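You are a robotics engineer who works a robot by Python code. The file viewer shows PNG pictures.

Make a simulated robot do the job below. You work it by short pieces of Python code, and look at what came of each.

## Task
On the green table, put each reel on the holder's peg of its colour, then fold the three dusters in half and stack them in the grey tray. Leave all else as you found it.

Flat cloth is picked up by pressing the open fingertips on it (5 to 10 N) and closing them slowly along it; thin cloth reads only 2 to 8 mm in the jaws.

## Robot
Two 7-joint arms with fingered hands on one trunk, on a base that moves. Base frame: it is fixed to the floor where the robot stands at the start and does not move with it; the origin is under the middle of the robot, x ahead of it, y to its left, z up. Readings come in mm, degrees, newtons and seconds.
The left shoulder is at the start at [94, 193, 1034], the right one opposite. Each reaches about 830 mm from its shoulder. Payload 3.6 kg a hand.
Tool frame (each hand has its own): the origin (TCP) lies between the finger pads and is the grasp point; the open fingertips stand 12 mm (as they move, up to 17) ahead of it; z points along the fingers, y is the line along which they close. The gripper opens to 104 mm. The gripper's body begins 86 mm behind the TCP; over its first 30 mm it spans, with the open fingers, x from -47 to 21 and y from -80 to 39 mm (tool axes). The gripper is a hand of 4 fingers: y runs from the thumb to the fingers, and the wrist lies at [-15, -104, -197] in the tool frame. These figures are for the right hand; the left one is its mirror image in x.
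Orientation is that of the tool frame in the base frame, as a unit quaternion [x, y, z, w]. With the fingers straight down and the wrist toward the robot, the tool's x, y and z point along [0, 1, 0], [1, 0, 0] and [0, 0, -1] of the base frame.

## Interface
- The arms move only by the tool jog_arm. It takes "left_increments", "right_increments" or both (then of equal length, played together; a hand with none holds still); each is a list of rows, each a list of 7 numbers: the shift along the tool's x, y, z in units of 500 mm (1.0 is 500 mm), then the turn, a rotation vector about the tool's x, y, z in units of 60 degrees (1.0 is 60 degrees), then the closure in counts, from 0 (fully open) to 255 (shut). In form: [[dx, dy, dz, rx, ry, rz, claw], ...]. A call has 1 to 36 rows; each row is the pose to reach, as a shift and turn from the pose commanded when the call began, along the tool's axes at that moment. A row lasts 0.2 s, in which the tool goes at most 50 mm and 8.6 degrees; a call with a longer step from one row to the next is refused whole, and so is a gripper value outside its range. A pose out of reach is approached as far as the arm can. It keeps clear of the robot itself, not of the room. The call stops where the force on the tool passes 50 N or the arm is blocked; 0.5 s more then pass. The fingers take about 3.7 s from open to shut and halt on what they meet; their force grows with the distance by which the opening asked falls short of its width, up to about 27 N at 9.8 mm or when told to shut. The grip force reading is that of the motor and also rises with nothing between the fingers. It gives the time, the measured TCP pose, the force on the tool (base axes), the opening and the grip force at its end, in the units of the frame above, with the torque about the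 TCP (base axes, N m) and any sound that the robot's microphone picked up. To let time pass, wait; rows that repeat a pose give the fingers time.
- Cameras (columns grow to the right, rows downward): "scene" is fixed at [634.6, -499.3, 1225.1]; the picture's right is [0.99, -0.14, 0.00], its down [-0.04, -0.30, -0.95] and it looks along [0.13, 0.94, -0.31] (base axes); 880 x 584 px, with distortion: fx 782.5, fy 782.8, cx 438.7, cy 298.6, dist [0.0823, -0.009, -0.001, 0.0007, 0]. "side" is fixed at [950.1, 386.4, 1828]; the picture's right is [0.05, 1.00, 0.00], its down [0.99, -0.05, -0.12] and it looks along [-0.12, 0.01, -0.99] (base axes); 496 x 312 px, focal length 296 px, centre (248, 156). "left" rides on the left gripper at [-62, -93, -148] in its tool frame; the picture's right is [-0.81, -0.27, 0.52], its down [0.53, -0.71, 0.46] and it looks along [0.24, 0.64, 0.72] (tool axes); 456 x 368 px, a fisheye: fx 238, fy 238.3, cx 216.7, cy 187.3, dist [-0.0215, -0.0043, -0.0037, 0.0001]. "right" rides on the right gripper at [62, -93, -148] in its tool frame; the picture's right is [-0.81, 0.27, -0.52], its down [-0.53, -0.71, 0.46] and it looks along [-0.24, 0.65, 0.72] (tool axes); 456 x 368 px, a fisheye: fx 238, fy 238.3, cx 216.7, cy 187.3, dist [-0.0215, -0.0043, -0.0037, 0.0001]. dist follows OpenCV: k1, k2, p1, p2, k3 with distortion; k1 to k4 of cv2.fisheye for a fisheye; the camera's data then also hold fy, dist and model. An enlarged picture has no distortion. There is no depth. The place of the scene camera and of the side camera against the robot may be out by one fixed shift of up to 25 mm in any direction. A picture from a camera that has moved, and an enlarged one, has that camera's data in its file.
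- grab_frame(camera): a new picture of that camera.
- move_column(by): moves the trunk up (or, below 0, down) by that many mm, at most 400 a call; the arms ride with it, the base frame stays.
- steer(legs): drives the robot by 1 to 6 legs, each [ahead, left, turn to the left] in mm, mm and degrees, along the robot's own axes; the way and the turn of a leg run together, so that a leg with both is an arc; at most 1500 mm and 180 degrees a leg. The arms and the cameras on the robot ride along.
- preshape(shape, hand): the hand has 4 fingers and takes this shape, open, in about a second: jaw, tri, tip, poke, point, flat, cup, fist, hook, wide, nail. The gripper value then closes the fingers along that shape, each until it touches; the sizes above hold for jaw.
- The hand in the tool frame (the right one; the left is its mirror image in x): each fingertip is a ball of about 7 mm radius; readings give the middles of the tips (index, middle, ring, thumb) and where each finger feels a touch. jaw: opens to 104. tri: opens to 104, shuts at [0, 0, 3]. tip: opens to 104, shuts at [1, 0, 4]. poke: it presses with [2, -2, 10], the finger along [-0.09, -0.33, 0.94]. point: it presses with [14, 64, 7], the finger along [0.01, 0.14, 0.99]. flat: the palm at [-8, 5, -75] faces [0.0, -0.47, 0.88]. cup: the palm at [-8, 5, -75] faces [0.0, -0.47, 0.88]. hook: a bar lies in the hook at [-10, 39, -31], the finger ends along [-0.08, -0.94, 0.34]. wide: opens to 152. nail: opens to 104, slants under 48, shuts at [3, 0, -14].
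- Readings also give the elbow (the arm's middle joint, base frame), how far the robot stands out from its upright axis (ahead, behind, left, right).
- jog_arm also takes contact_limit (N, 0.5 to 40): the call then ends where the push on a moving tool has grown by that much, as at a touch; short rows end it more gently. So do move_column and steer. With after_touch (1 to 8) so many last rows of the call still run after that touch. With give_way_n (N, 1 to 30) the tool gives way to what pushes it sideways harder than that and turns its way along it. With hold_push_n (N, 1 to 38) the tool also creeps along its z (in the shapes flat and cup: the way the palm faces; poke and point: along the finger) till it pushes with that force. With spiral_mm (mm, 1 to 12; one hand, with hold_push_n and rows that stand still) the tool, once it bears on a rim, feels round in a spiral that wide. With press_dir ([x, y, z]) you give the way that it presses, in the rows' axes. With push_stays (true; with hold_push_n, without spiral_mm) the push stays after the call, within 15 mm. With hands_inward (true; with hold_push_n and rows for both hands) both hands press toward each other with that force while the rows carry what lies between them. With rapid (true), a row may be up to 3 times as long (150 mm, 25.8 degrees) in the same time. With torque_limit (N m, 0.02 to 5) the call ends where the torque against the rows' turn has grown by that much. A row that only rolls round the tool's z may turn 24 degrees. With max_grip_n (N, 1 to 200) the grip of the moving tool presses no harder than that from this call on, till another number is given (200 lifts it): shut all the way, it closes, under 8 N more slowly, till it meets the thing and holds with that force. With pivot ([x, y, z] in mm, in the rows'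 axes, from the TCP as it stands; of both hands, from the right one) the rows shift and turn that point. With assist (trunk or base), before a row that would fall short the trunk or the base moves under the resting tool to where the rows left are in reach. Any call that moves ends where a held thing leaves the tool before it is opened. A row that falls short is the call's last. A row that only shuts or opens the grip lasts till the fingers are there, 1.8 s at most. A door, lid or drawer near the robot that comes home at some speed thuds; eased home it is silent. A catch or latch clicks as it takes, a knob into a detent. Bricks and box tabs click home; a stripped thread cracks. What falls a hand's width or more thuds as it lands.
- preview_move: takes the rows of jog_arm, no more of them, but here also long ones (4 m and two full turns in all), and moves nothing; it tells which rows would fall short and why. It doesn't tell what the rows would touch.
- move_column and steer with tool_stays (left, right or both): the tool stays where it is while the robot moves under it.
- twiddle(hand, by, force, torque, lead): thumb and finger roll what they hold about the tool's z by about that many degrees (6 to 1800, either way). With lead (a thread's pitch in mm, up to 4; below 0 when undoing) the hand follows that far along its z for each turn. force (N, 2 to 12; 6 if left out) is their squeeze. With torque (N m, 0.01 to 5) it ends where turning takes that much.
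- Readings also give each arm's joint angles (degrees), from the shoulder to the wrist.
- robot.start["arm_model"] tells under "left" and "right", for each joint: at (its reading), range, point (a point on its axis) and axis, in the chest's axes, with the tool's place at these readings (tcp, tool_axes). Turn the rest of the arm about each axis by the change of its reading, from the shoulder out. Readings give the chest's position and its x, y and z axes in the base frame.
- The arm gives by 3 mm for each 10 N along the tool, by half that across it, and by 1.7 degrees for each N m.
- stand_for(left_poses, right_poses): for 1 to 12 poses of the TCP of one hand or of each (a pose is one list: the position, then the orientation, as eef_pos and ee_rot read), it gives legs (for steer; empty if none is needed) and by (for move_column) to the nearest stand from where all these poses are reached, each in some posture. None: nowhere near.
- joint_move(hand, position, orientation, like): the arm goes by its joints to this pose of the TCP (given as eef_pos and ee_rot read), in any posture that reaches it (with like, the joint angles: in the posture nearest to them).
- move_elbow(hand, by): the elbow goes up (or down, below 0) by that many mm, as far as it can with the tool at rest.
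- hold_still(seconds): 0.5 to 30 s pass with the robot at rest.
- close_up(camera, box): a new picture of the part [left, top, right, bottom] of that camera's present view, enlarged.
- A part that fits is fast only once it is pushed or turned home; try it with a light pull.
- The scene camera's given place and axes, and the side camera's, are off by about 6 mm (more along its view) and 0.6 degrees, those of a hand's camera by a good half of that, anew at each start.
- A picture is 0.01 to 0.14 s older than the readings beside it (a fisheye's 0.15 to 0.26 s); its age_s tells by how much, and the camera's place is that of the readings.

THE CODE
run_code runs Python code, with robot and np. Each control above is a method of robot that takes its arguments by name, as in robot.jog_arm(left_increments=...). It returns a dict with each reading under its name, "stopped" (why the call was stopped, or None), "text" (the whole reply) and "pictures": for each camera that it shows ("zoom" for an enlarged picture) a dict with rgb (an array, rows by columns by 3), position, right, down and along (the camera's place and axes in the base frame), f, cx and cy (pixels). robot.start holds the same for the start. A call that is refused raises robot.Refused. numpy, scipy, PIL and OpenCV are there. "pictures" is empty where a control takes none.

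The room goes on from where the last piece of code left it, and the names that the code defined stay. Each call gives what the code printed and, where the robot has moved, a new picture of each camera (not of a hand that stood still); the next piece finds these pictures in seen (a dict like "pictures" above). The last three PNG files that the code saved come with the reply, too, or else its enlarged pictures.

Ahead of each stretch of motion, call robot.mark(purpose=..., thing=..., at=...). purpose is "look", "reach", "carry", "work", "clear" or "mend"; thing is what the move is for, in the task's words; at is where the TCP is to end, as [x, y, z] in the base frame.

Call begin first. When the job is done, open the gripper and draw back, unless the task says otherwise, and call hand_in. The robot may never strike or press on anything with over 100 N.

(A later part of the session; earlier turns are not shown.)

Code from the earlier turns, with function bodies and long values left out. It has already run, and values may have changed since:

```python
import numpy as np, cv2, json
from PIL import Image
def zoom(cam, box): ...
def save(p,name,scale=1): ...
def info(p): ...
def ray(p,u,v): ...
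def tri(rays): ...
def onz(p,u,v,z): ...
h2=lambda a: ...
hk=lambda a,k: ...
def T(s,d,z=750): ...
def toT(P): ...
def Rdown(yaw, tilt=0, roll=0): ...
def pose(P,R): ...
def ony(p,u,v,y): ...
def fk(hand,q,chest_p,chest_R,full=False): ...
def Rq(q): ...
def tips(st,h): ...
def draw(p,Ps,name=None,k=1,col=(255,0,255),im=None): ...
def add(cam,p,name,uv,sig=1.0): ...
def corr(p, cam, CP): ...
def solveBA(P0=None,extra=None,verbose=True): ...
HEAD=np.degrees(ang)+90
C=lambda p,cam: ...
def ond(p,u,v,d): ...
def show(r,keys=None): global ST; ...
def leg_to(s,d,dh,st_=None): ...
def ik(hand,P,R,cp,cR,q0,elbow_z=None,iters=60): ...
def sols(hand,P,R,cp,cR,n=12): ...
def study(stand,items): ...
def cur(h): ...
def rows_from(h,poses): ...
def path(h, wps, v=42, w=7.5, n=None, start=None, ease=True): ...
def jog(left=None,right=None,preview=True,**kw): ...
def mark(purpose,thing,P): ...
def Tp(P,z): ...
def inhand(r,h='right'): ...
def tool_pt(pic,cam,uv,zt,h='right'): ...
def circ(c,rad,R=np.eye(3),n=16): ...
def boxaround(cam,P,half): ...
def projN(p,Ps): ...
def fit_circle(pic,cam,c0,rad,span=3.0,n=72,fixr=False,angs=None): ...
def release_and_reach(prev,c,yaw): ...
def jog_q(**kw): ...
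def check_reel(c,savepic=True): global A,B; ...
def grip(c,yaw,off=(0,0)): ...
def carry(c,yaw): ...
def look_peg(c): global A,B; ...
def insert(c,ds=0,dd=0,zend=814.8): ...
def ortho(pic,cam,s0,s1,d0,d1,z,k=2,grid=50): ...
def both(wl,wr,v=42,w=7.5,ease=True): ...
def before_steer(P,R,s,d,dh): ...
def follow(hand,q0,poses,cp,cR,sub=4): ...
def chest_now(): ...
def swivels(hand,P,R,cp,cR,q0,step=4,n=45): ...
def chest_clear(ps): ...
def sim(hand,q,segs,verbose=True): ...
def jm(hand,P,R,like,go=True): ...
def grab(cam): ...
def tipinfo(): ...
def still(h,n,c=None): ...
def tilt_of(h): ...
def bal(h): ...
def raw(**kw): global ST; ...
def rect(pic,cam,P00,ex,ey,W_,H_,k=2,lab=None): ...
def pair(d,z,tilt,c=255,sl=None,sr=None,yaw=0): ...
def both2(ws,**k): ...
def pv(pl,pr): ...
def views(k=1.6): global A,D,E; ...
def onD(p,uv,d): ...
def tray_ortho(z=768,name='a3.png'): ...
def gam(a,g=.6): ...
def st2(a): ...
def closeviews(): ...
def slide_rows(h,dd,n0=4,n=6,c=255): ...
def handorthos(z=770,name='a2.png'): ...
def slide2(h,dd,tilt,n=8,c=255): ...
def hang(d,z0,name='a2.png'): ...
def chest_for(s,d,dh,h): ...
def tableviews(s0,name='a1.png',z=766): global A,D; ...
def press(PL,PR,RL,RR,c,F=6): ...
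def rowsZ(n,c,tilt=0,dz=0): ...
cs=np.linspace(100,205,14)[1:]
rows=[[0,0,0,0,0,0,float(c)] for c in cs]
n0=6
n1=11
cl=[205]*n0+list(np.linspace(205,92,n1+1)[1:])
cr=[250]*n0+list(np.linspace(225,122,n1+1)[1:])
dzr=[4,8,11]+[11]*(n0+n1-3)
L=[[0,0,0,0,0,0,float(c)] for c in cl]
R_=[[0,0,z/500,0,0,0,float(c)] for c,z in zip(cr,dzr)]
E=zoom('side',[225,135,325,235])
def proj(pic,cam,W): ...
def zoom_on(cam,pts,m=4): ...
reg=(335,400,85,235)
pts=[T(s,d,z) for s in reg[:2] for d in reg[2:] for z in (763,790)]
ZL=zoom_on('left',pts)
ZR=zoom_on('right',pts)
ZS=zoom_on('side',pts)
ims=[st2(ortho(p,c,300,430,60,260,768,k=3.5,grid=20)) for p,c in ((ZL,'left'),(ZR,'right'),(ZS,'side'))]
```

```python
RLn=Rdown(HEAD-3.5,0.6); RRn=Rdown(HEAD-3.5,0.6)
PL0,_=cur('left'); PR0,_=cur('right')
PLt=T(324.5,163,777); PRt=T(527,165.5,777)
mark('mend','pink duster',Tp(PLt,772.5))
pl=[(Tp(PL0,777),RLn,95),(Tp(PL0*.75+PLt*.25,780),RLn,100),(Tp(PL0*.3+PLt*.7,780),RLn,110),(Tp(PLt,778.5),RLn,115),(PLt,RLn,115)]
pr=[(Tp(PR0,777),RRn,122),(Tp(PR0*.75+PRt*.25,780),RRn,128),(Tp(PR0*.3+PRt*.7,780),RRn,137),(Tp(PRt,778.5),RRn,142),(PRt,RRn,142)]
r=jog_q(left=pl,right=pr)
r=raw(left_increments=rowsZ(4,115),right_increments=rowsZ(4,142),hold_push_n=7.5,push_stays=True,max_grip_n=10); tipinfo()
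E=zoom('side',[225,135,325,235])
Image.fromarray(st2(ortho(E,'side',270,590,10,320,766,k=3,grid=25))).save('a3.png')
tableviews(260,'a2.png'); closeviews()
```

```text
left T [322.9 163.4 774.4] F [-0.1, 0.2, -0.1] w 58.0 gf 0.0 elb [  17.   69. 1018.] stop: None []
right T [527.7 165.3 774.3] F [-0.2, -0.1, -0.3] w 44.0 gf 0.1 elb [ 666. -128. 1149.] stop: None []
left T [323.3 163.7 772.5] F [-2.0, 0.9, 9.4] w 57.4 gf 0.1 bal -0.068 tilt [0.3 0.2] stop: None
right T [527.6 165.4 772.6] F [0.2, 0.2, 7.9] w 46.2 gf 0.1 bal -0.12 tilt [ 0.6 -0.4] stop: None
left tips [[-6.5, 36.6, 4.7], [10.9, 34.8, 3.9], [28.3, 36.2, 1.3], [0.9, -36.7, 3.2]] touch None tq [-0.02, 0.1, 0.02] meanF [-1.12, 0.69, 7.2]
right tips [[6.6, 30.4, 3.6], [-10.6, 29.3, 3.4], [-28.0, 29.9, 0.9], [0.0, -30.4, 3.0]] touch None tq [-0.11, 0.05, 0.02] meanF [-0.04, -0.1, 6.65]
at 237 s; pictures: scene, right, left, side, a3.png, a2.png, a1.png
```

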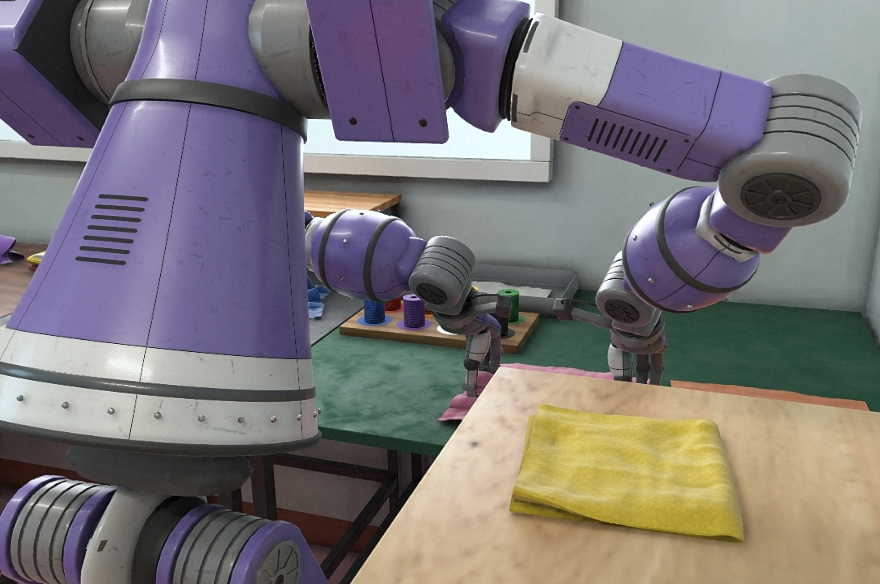

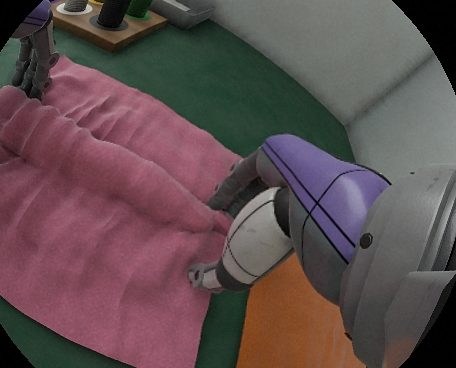

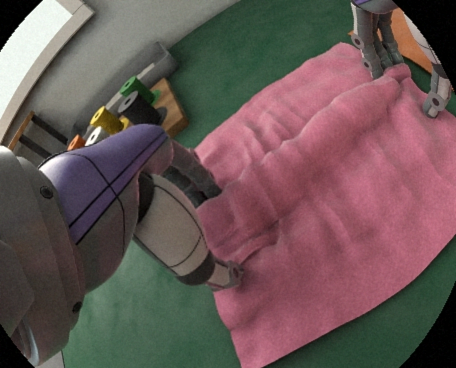

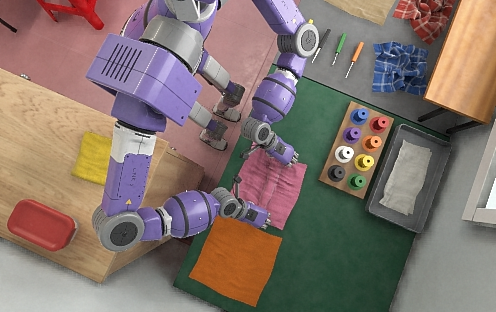

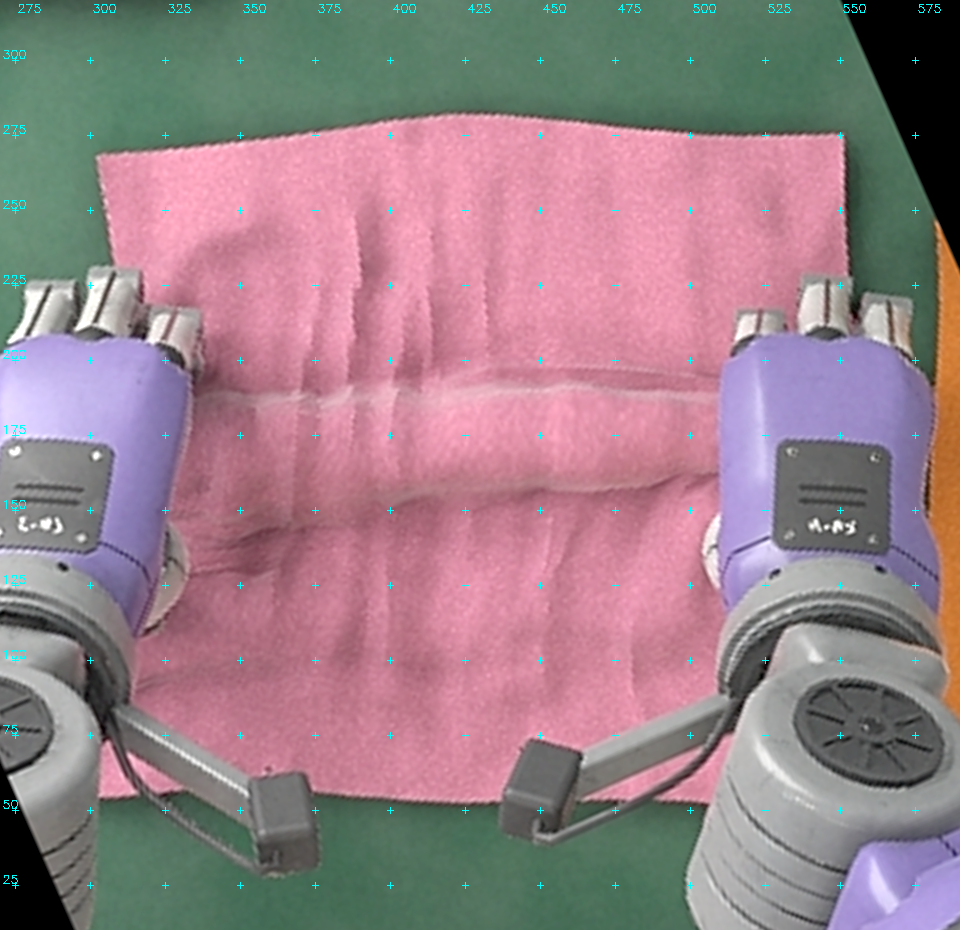

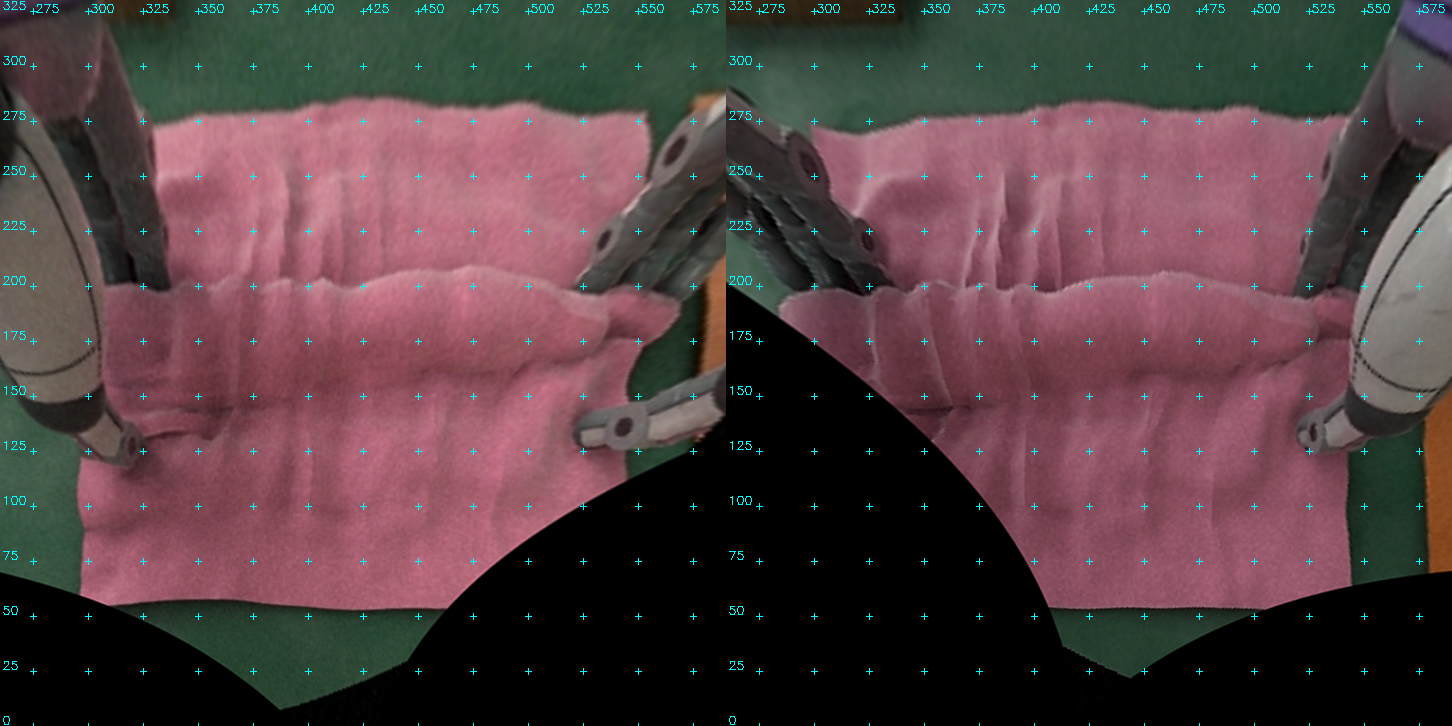

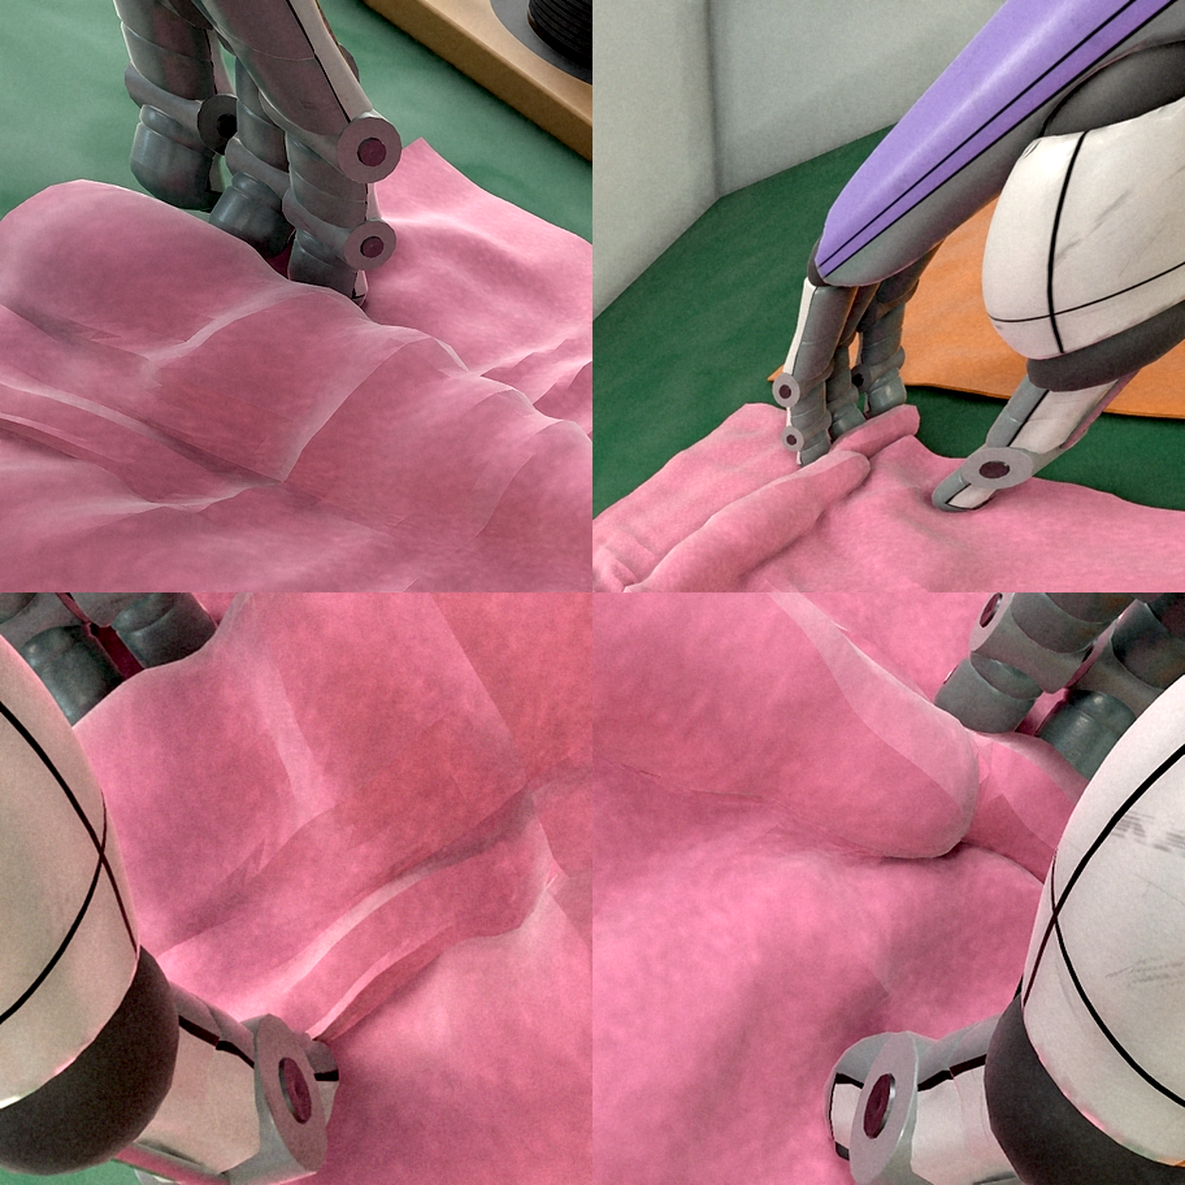

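```python
mark('work','pink duster',T(323.5,164,772))
n=12
L=[[0,0,0,0,0,0,float(c)] for c in np.linspace(115,208,n+1)[1:]]
R_=[[0,0,0,0,0,0,float(c)] for c in np.linspace(142,210,n+1)[1:]]
r=raw(left_increments=L,right_increments=R_,hold_push_n=7.5); tipinfo()
E=zoom('side',[225,135,325,235])
Image.fromarray(st2(ortho(E,'side',270,590,10,320,766,k=3,grid=25))).save('a3.png')
tableviews(260,'a2.png'); closeviews()
```

```text
left T [324.4 164.8 771.8] F [2.9, 2.3, 5.4] w 18.6 gf 4.3 bal 0.106 tilt [ 0.7 -0. ] stop: None
right T [527.6 167.4 771. ] F [0.6, 1.5, 5.5] w 16.4 gf 4.7 bal 0.146 tilt [ 1.1 -0.1] stop: None
left tips [[-5.9, 15.5, 2.7], [9.9, 14.6, 2.4], [27.3, 13.2, -0.4], [-0.5, -5.3, -0.2]] touch None tq [0.07, -0.09, 0.01] meanF [0.55, 0.56, 7.15]
right tips [[5.8, 9.8, 2.8], [-11.0, 15.5, 2.5], [-26.6, 11.4, 0.3], [1.1, -6.1, -0.4]] touch None tq [0.11, -0.1, 0.0] meanF [-0.03, 0.08, 6.98]
at 243 s; pictures: scene, right, left, side, a3.png, a2.png, a1.png
```

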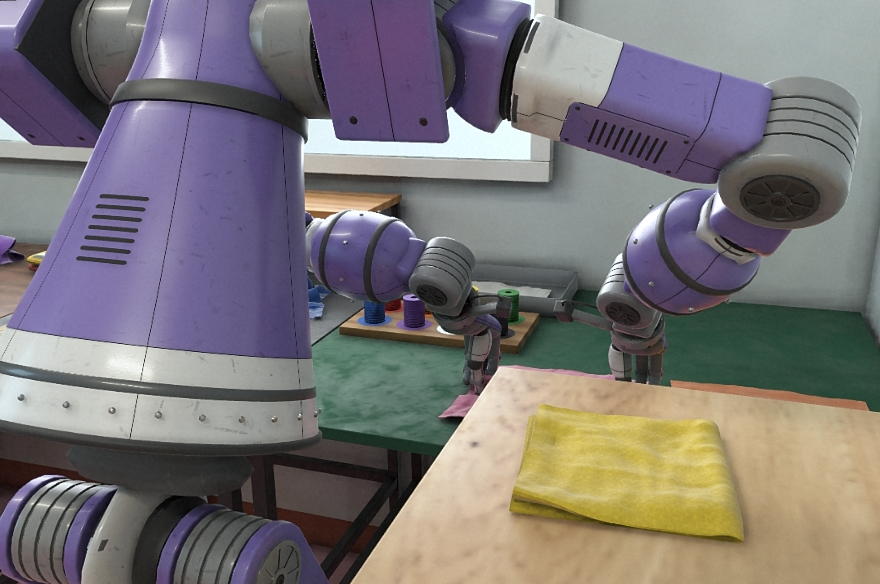

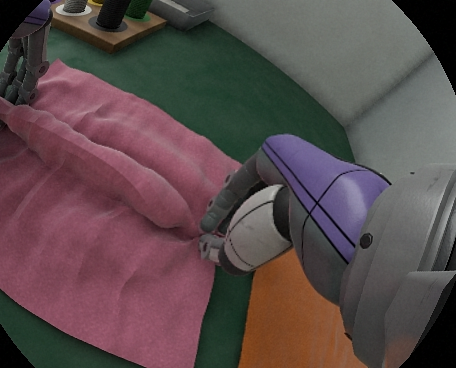

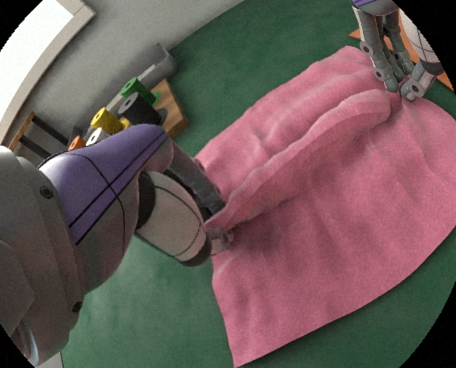

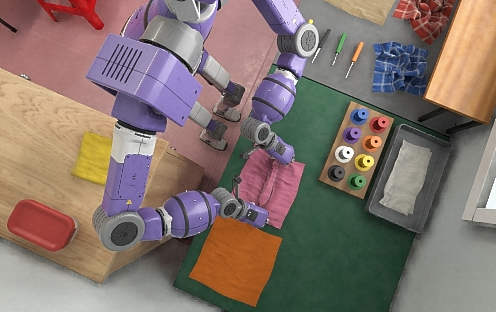

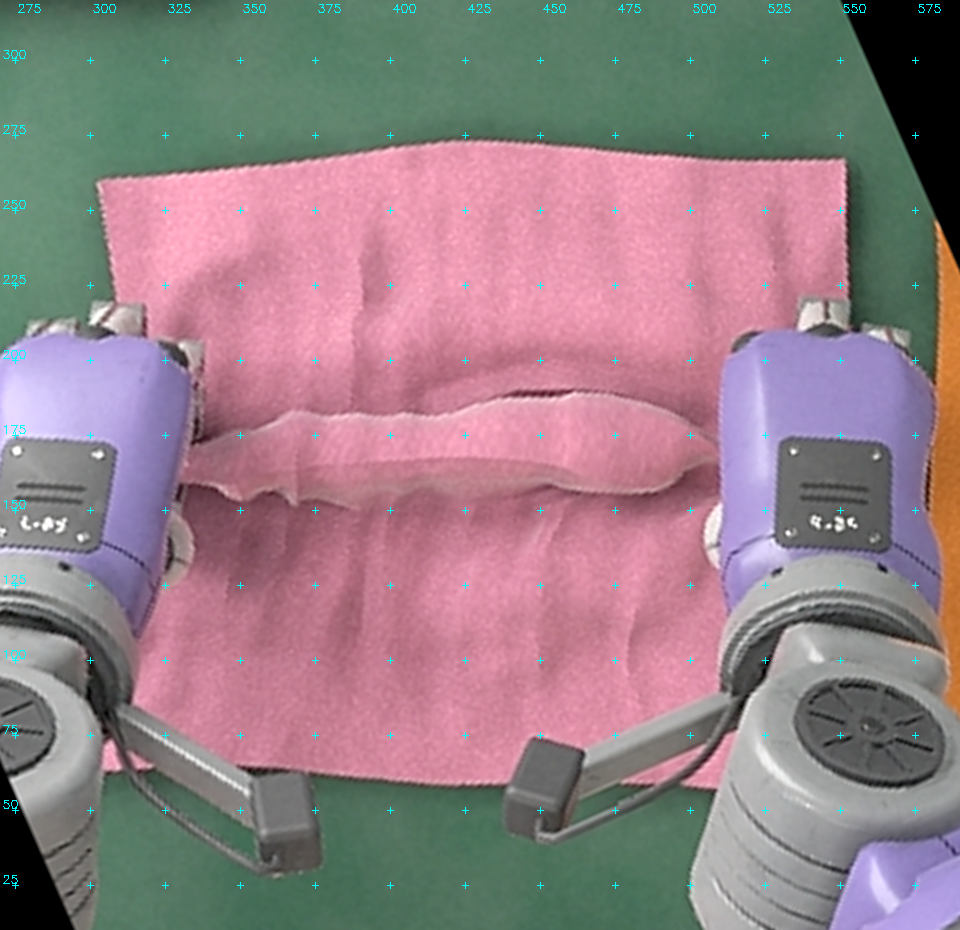

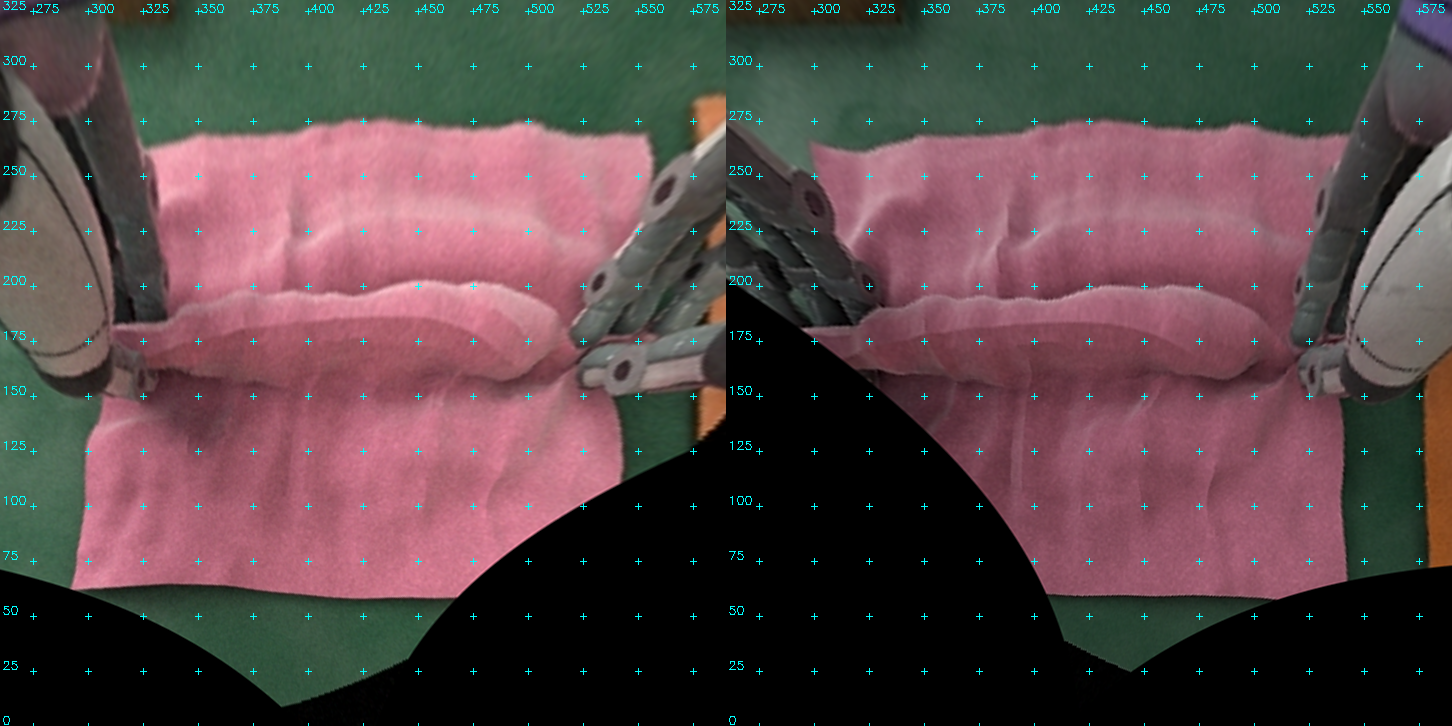

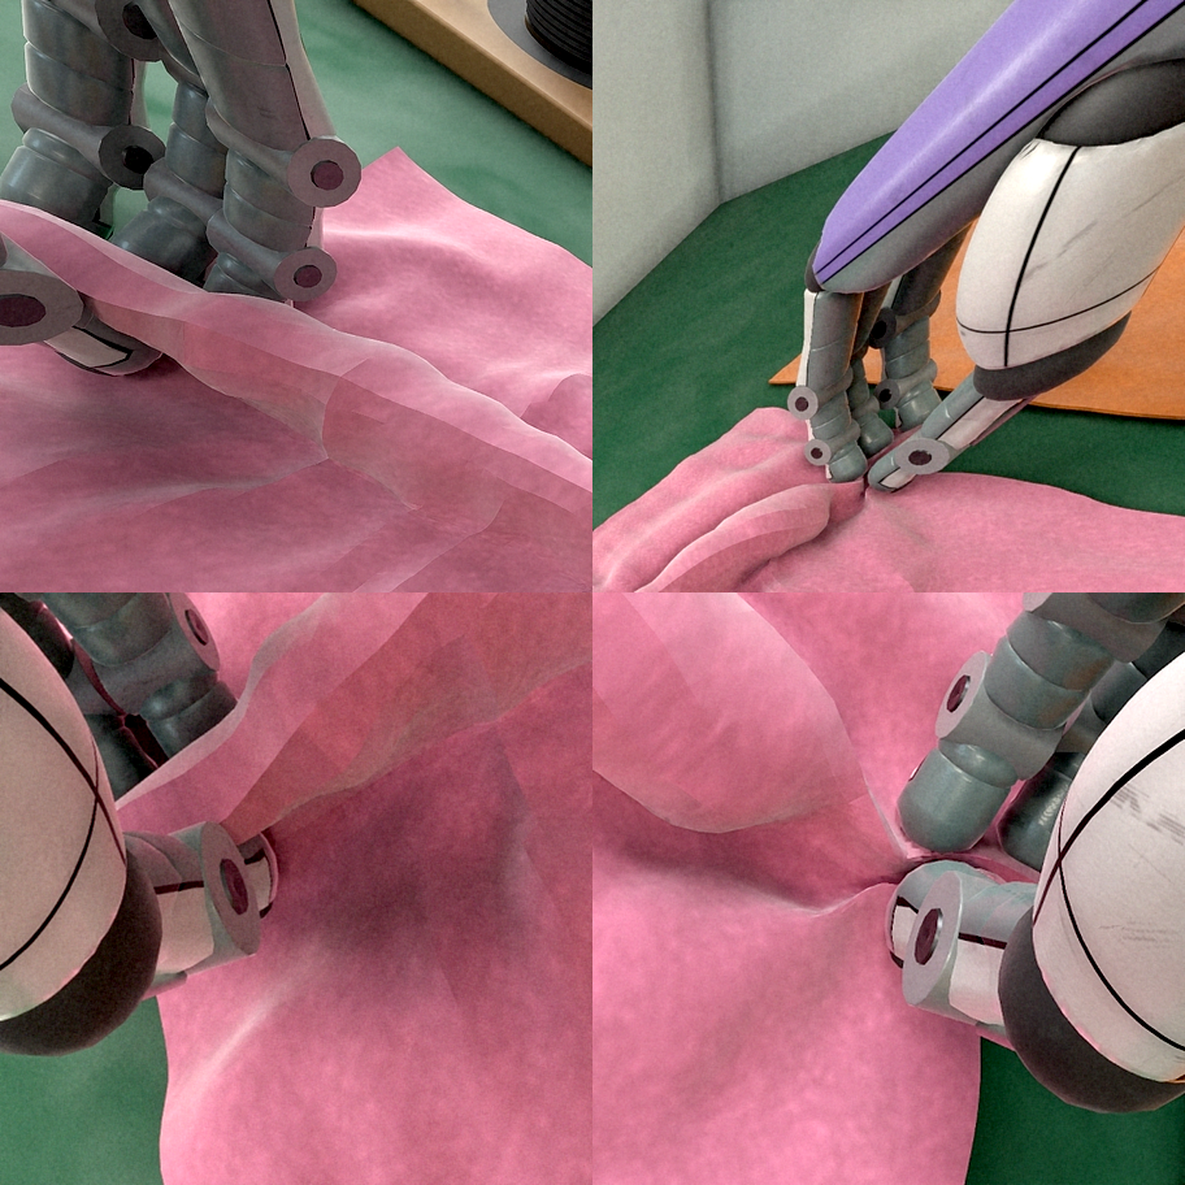

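```python
PL0,RL0=cur('left'); PR0,RR0=cur('right')
mark('work','pink duster',T(324,166,905))
RLn=Rdown(HEAD-2,0.5); RRn=Rdown(HEAD-2,0.5)
r=raw(left_increments=rowsZ(2,250),right_increments=rowsZ(2,250),max_grip_n=7.5); tipinfo()
if not r['stopped']:
    PL0,RL0=cur('left'); PR0,RR0=cur('right')
    zs=[775,781,790,802,817,835,855,875,892,902,906]
    pl=[];pr=[]
    for i,z in enumerate(zs):
        u=(i+1)/len(zs)
        pl.append((Tp(PL0*(1-u)+T(325,166,0)*u,z),RLn if i>3 else RL0,250)); pr.append((Tp(PR0*(1-u)+T(527,168,0)*u,z),RRn if i>3 else RR0,250))
    r=jog_q(left=pl,right=pr); tipinfo()
views(); 
```

```text
left T [323.8 165.  771.8] F [2.0, 2.5, 5.6] w 13.9 gf 7.7 bal 0.092 tilt [0.8 0.1] stop: None
right T [527.6 167.6 771.2] F [1.0, 1.5, 6.5] w 12.1 gf 7.2 bal 0.106 tilt [ 1.2 -0.1] stop: None
left tips [[-5.9, 11.9, 3.5], [10.8, 13.0, 2.3], [27.1, 10.1, 0.0], [-1.0, -3.7, 0.2]] touch None tq [0.1, -0.01, -0.02] meanF [1.9, 2.77, 6.55]
right tips [[5.8, 9.8, 2.8], [-10.5, 14.4, 4.0], [-27.1, 8.8, -0.4], [1.0, -5.7, 1.1]] touch None tq [0.1, -0.04, 0.01] meanF [0.96, 1.78, 6.37]
left T [324.8 165.6 902.8] F [-0.3, 0.0, -0.2] w 5.6 gf 7.7 elb [  22.  100. 1056.] stop: None []
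right T [527.2 167.3 902.6] F [-0.3, 0.1, -0.7] w 2.8 gf 3.1 elb [ 680. -153. 1234.] stop: None []
left tips [[-5.5, 9.9, 4.3], [10.7, 9.1, 2.8], [27.0, 6.1, 0.0], [-1.4, -3.7, 0.7]] touch None tq [-0.01, -0.05, -0.01] meanF None
right tips [[6.6, 6.9, 4.4], [-11.0, 8.3, 3.3], [-27.1, 4.2, 0.6], [0.0, -5.1, 2.3]] touch None tq [0.03, -0.05, -0.02] meanF None
at 247 s; pictures: scene, right, left, side, a1.png, a2.png
```

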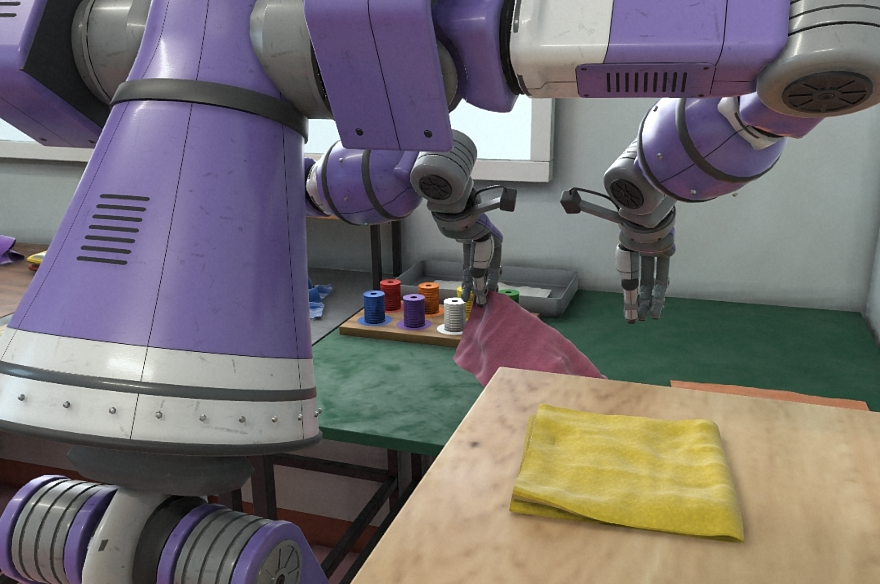

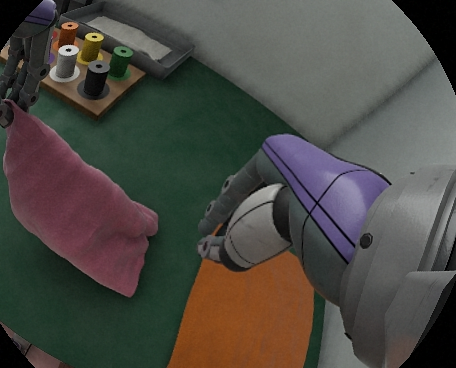

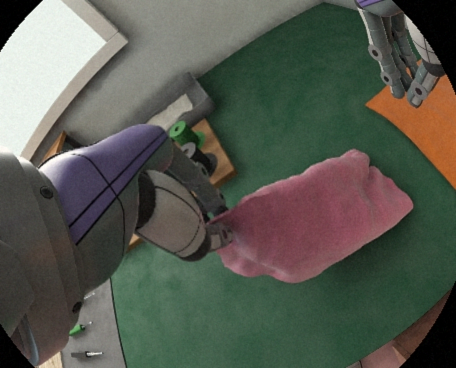

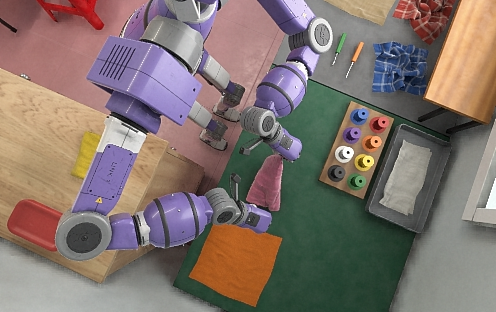

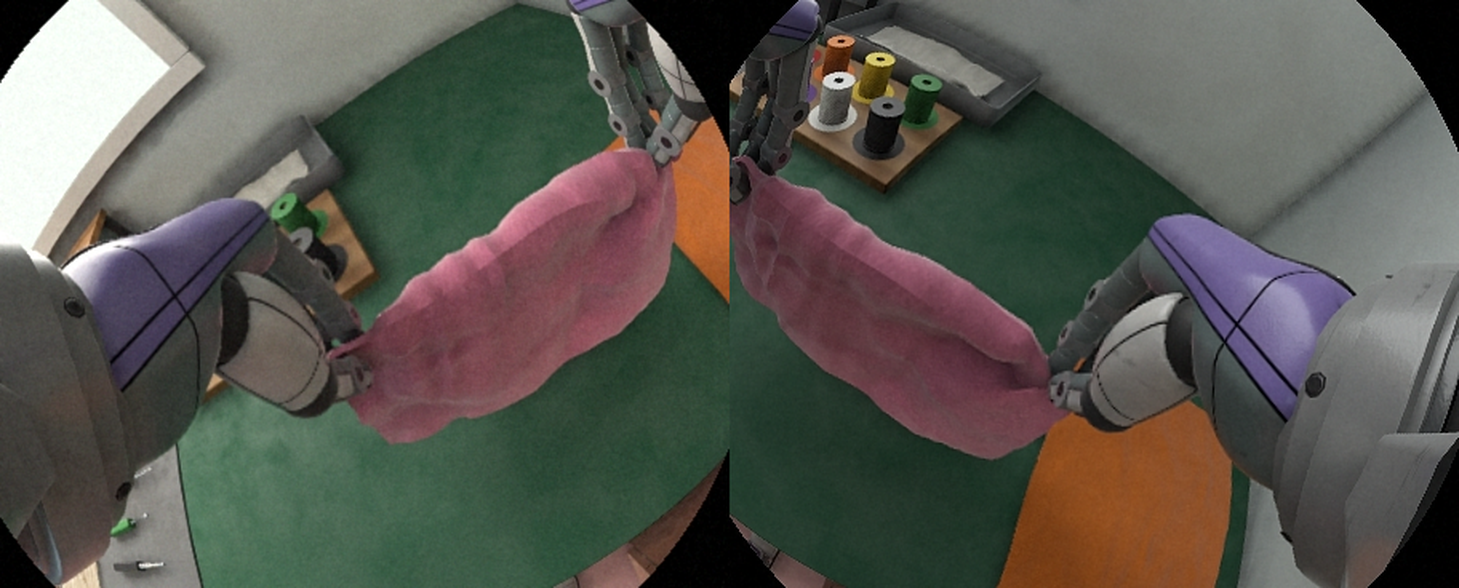

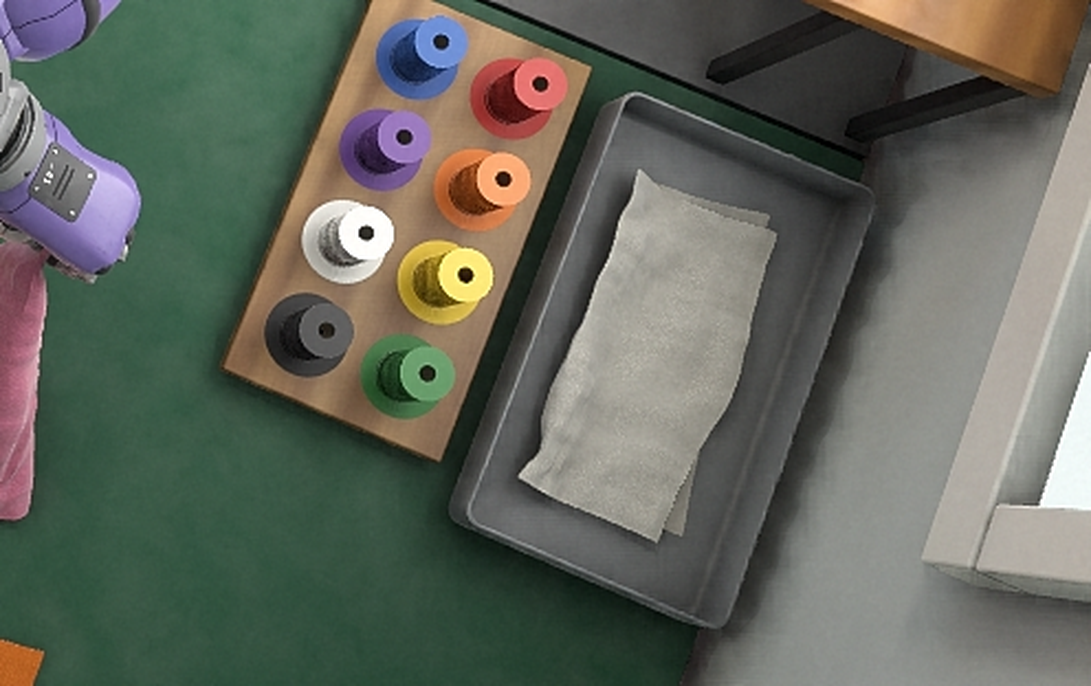

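```python
r=robot.hold_still(seconds=0.5); show(r); tipinfo()
A=zoom('right',[0,80,200,320]); D=zoom('left',[200,110,440,320])
save(np.hstack([st2(D['rgb']),st2(A['rgb'])]),'a1.png',1.6)
E=zoom('side',[225,135,325,235])
Image.fromarray(st2(ortho(E,'side',270,590,10,320,766,k=3,grid=25))).save('a3.png')
S=zoom('scene',[440,270,640,400]); save(st2(S['rgb']),'a2.png',1.3)
```

```text
stopped: None clock 248.3
left T [324.8 165.6 902.8] F [-0.4, 0.0, -0.1] w 5.3 gf 7.8 elbowT [  22.    99.6 1056. ] q [76.9, -1.3, -86.4, 104.7, 18.9, -105.7, 90.8]
right T [527.1 166.8 902.5] F [-0.3, 0.0, -0.8] w 1.6 gf 0.1 elbowT [ 679.8 -153.  1235. ] q [48.2, 93.4, -57.9, 128.6, 34.1, -40.5, 65.7]
baseT [ 172.  -215.8] -1.4 chestT [ 173.2 -178.  1240.4] bow 21.8 out [440.0, 260.0, 260.0, 570.0] travel [-461.0, 75.0]
left tips [[-5.5, 9.9, 4.3], [10.7, 9.1, 2.8], [27.0, 6.1, 0.0], [-1.4, -3.7, 0.7]] touch None tq [0.0, -0.05, -0.02] meanF [-0.4, 0.0, -0.09]
right tips [[6.2, 7.8, 4.0], [-11.4, 7.8, 4.1], [-26.8, 7.7, -0.3], [-0.1, -9.1, 2.9]] touch None tq [0.05, -0.06, -0.03] meanF [-0.39, -0.16, -0.53]
at 248 s; pictures: scene, side, a1.png, a3.png, a2.png
```

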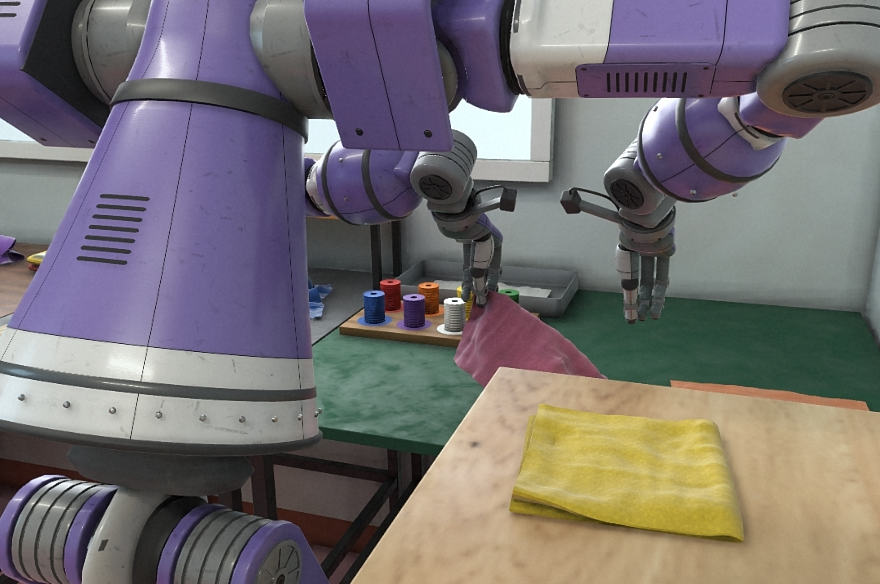

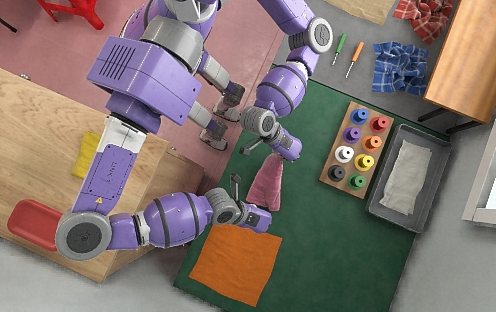

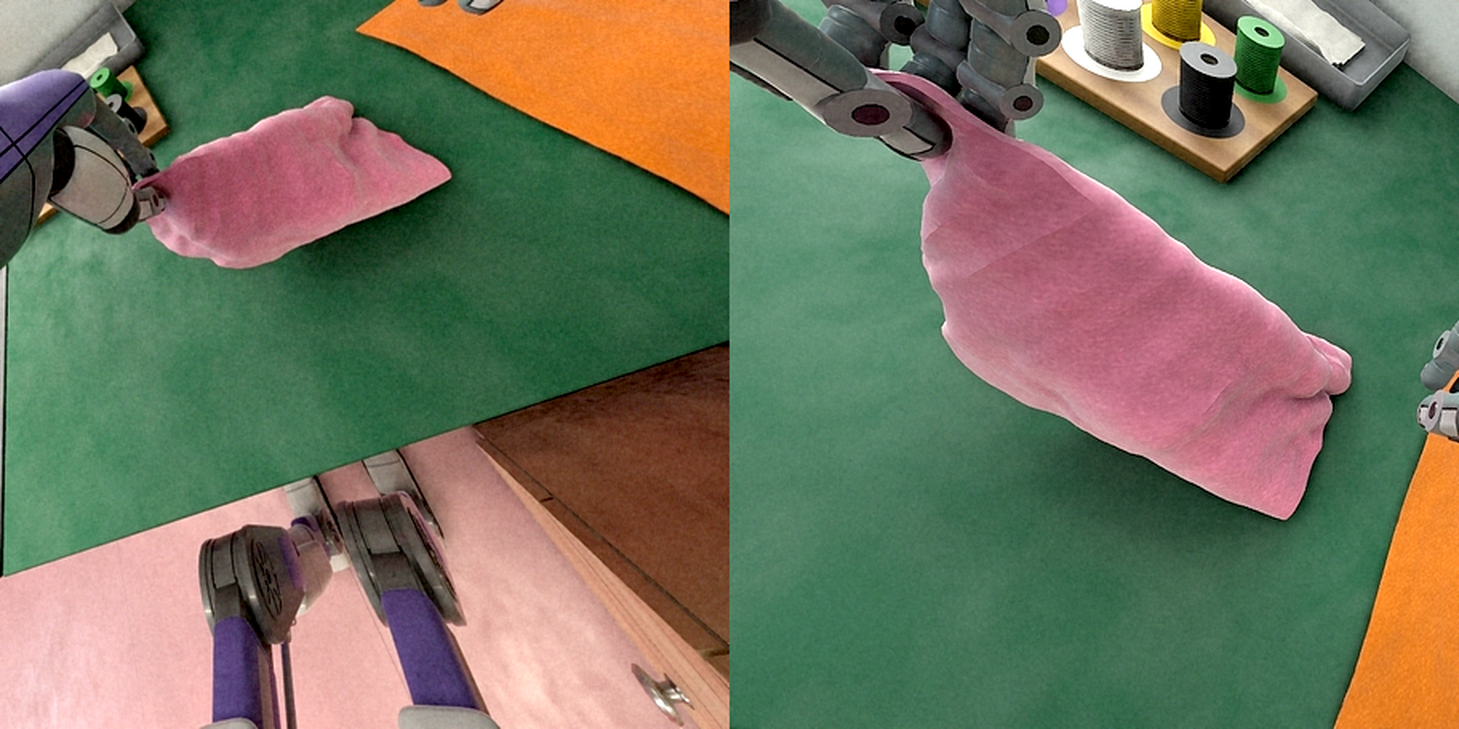

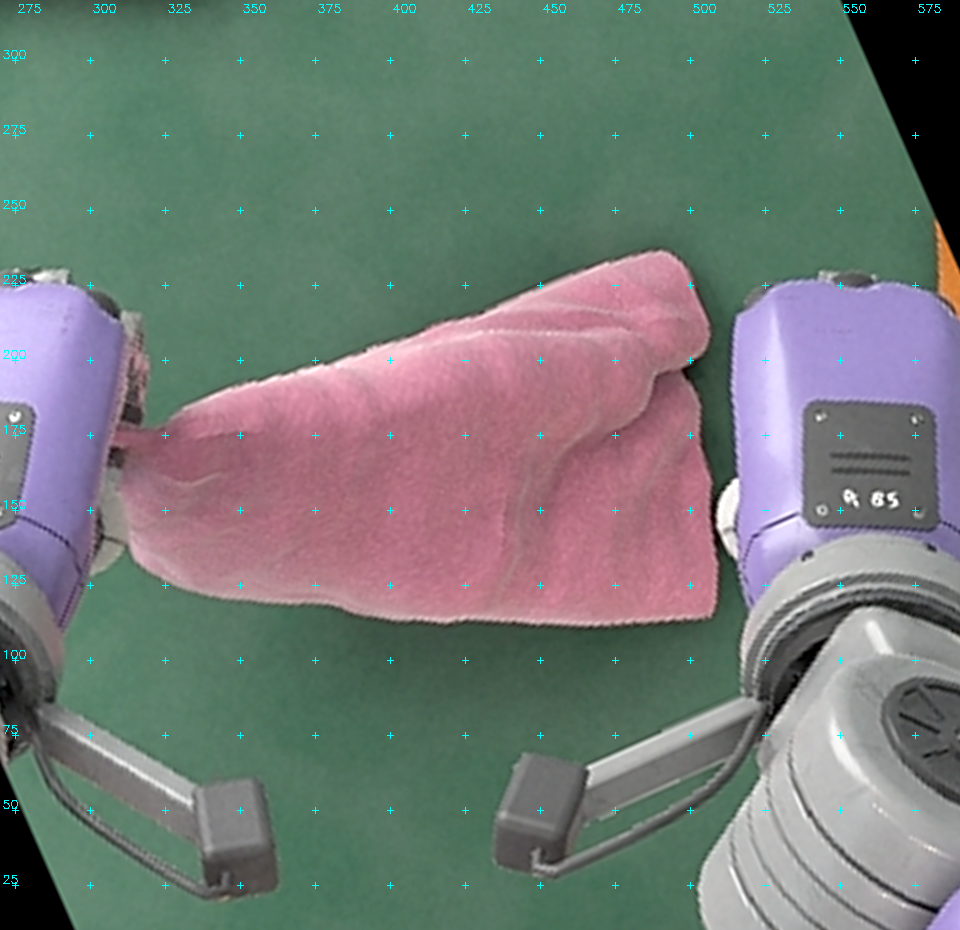

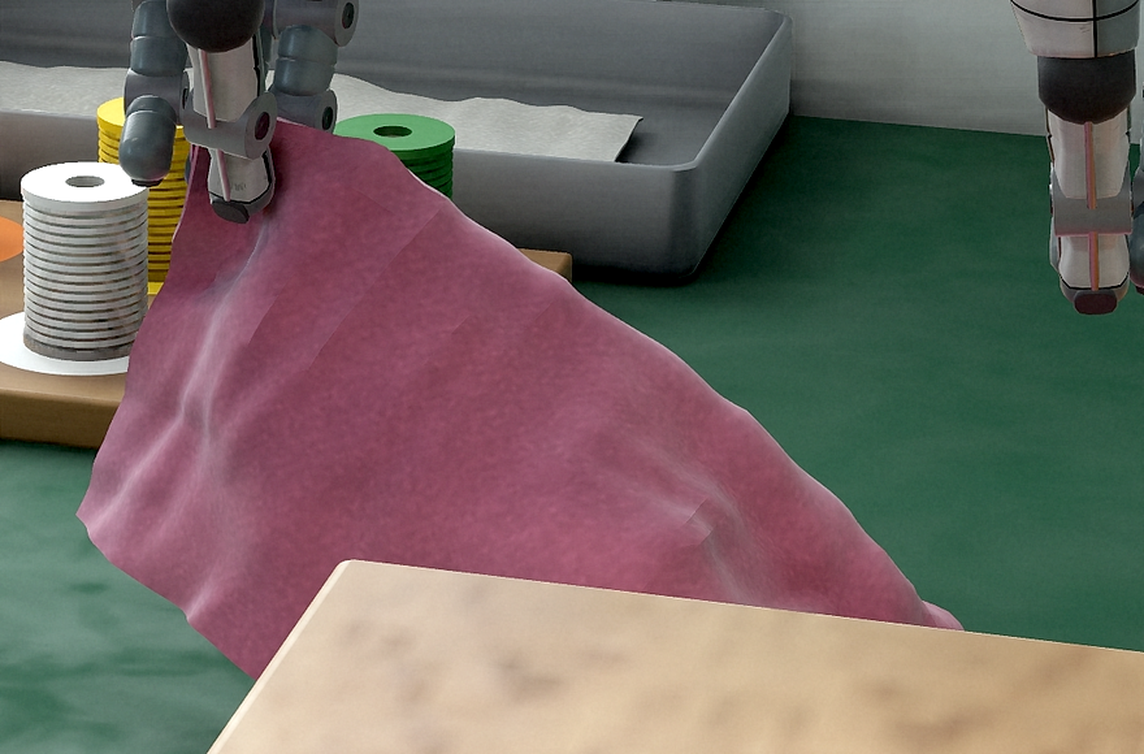

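```python
def rayof(pic,cam,u,v):
    p=C(pic,cam); d=p['along']+(u-p['cx'])/p['f']*p['right']+(v-p['cy'])/p.get('fy',p['f'])*p['down']; return np.array(p['position']),d/np.linalg.norm(d)
cs_=toT(C(E,'side')['position'])
crest=np.array([(325,178),(350,190),(375,196),(400,203),(425,208),(450,210),(475,209),(490,205),(505,205)])
for u,v in [(380,145),(450,200),(570,282),(660,345),(750,410),(850,515),(925,603),(960,628)]:
    o,dv=rayof(S,'scene',u/1.3,v/1.3); best=None
    for t in np.arange(600,1300,1.):
        P=np.array(toT(o+dv*t)); k=(cs_[2]-766)/(cs_[2]-P[2]); a=cs_[:2]+(P[:2]-cs_[:2])*k
        e=abs(a[1]-np.interp(a[0],crest[:,0],crest[:,1]))
        if best is None or e<best[0]: best=(e,P)
    print((u,v),best[1].round(), 'from pinch',np.linalg.norm(best[1]-[325,168,903]).round())
pts=[T(s,d,z) for s in (400,520) for d in (100,245) for z in (763,830)]
ZL=zoom_on('left',pts); ZR=zoom_on('right',pts); ZS=zoom_on('side',pts)
ims=[st2(ortho(p,c,390,540,90,270,775,k=3.2,grid=20)) for p,c in ((ZL,'left'),(ZR,'right'),(ZS,'side'))]
Image.fromarray(np.hstack(ims)).save('a1.png')
for p,c in ((ZL,'left'),(ZR,'right'),(ZS,'side')): print(c,toT(C(p,c)['position']),p['rgb'].shape,p['f'])
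```

```text
(380, 145) [356. 174. 910.] from pinch 32.0
(450, 200) [371. 182. 895.] from pinch 49.0
(570, 282) [399. 191. 874.] from pinch 83.0
(660, 345) [421. 198. 857.] from pinch 110.0
(750, 410) [443. 202. 841.] from pinch 137.0
(850, 515) [468. 205. 816.] from pinch 171.0
(925, 603) [487. 203. 795.] from pinch 198.0
(960, 628) [496. 203. 790.] from pinch 208.0
left [ 381.8   68.3 1051.2] (456, 456, 3) 325.4
right [ 462.5   78.3 1056.1] (456, 456, 3) 404.8
side [ 477.5  111.8 1834.7] (312, 496, 3) 1590.9
at 248 s; pictures: a1.png
```

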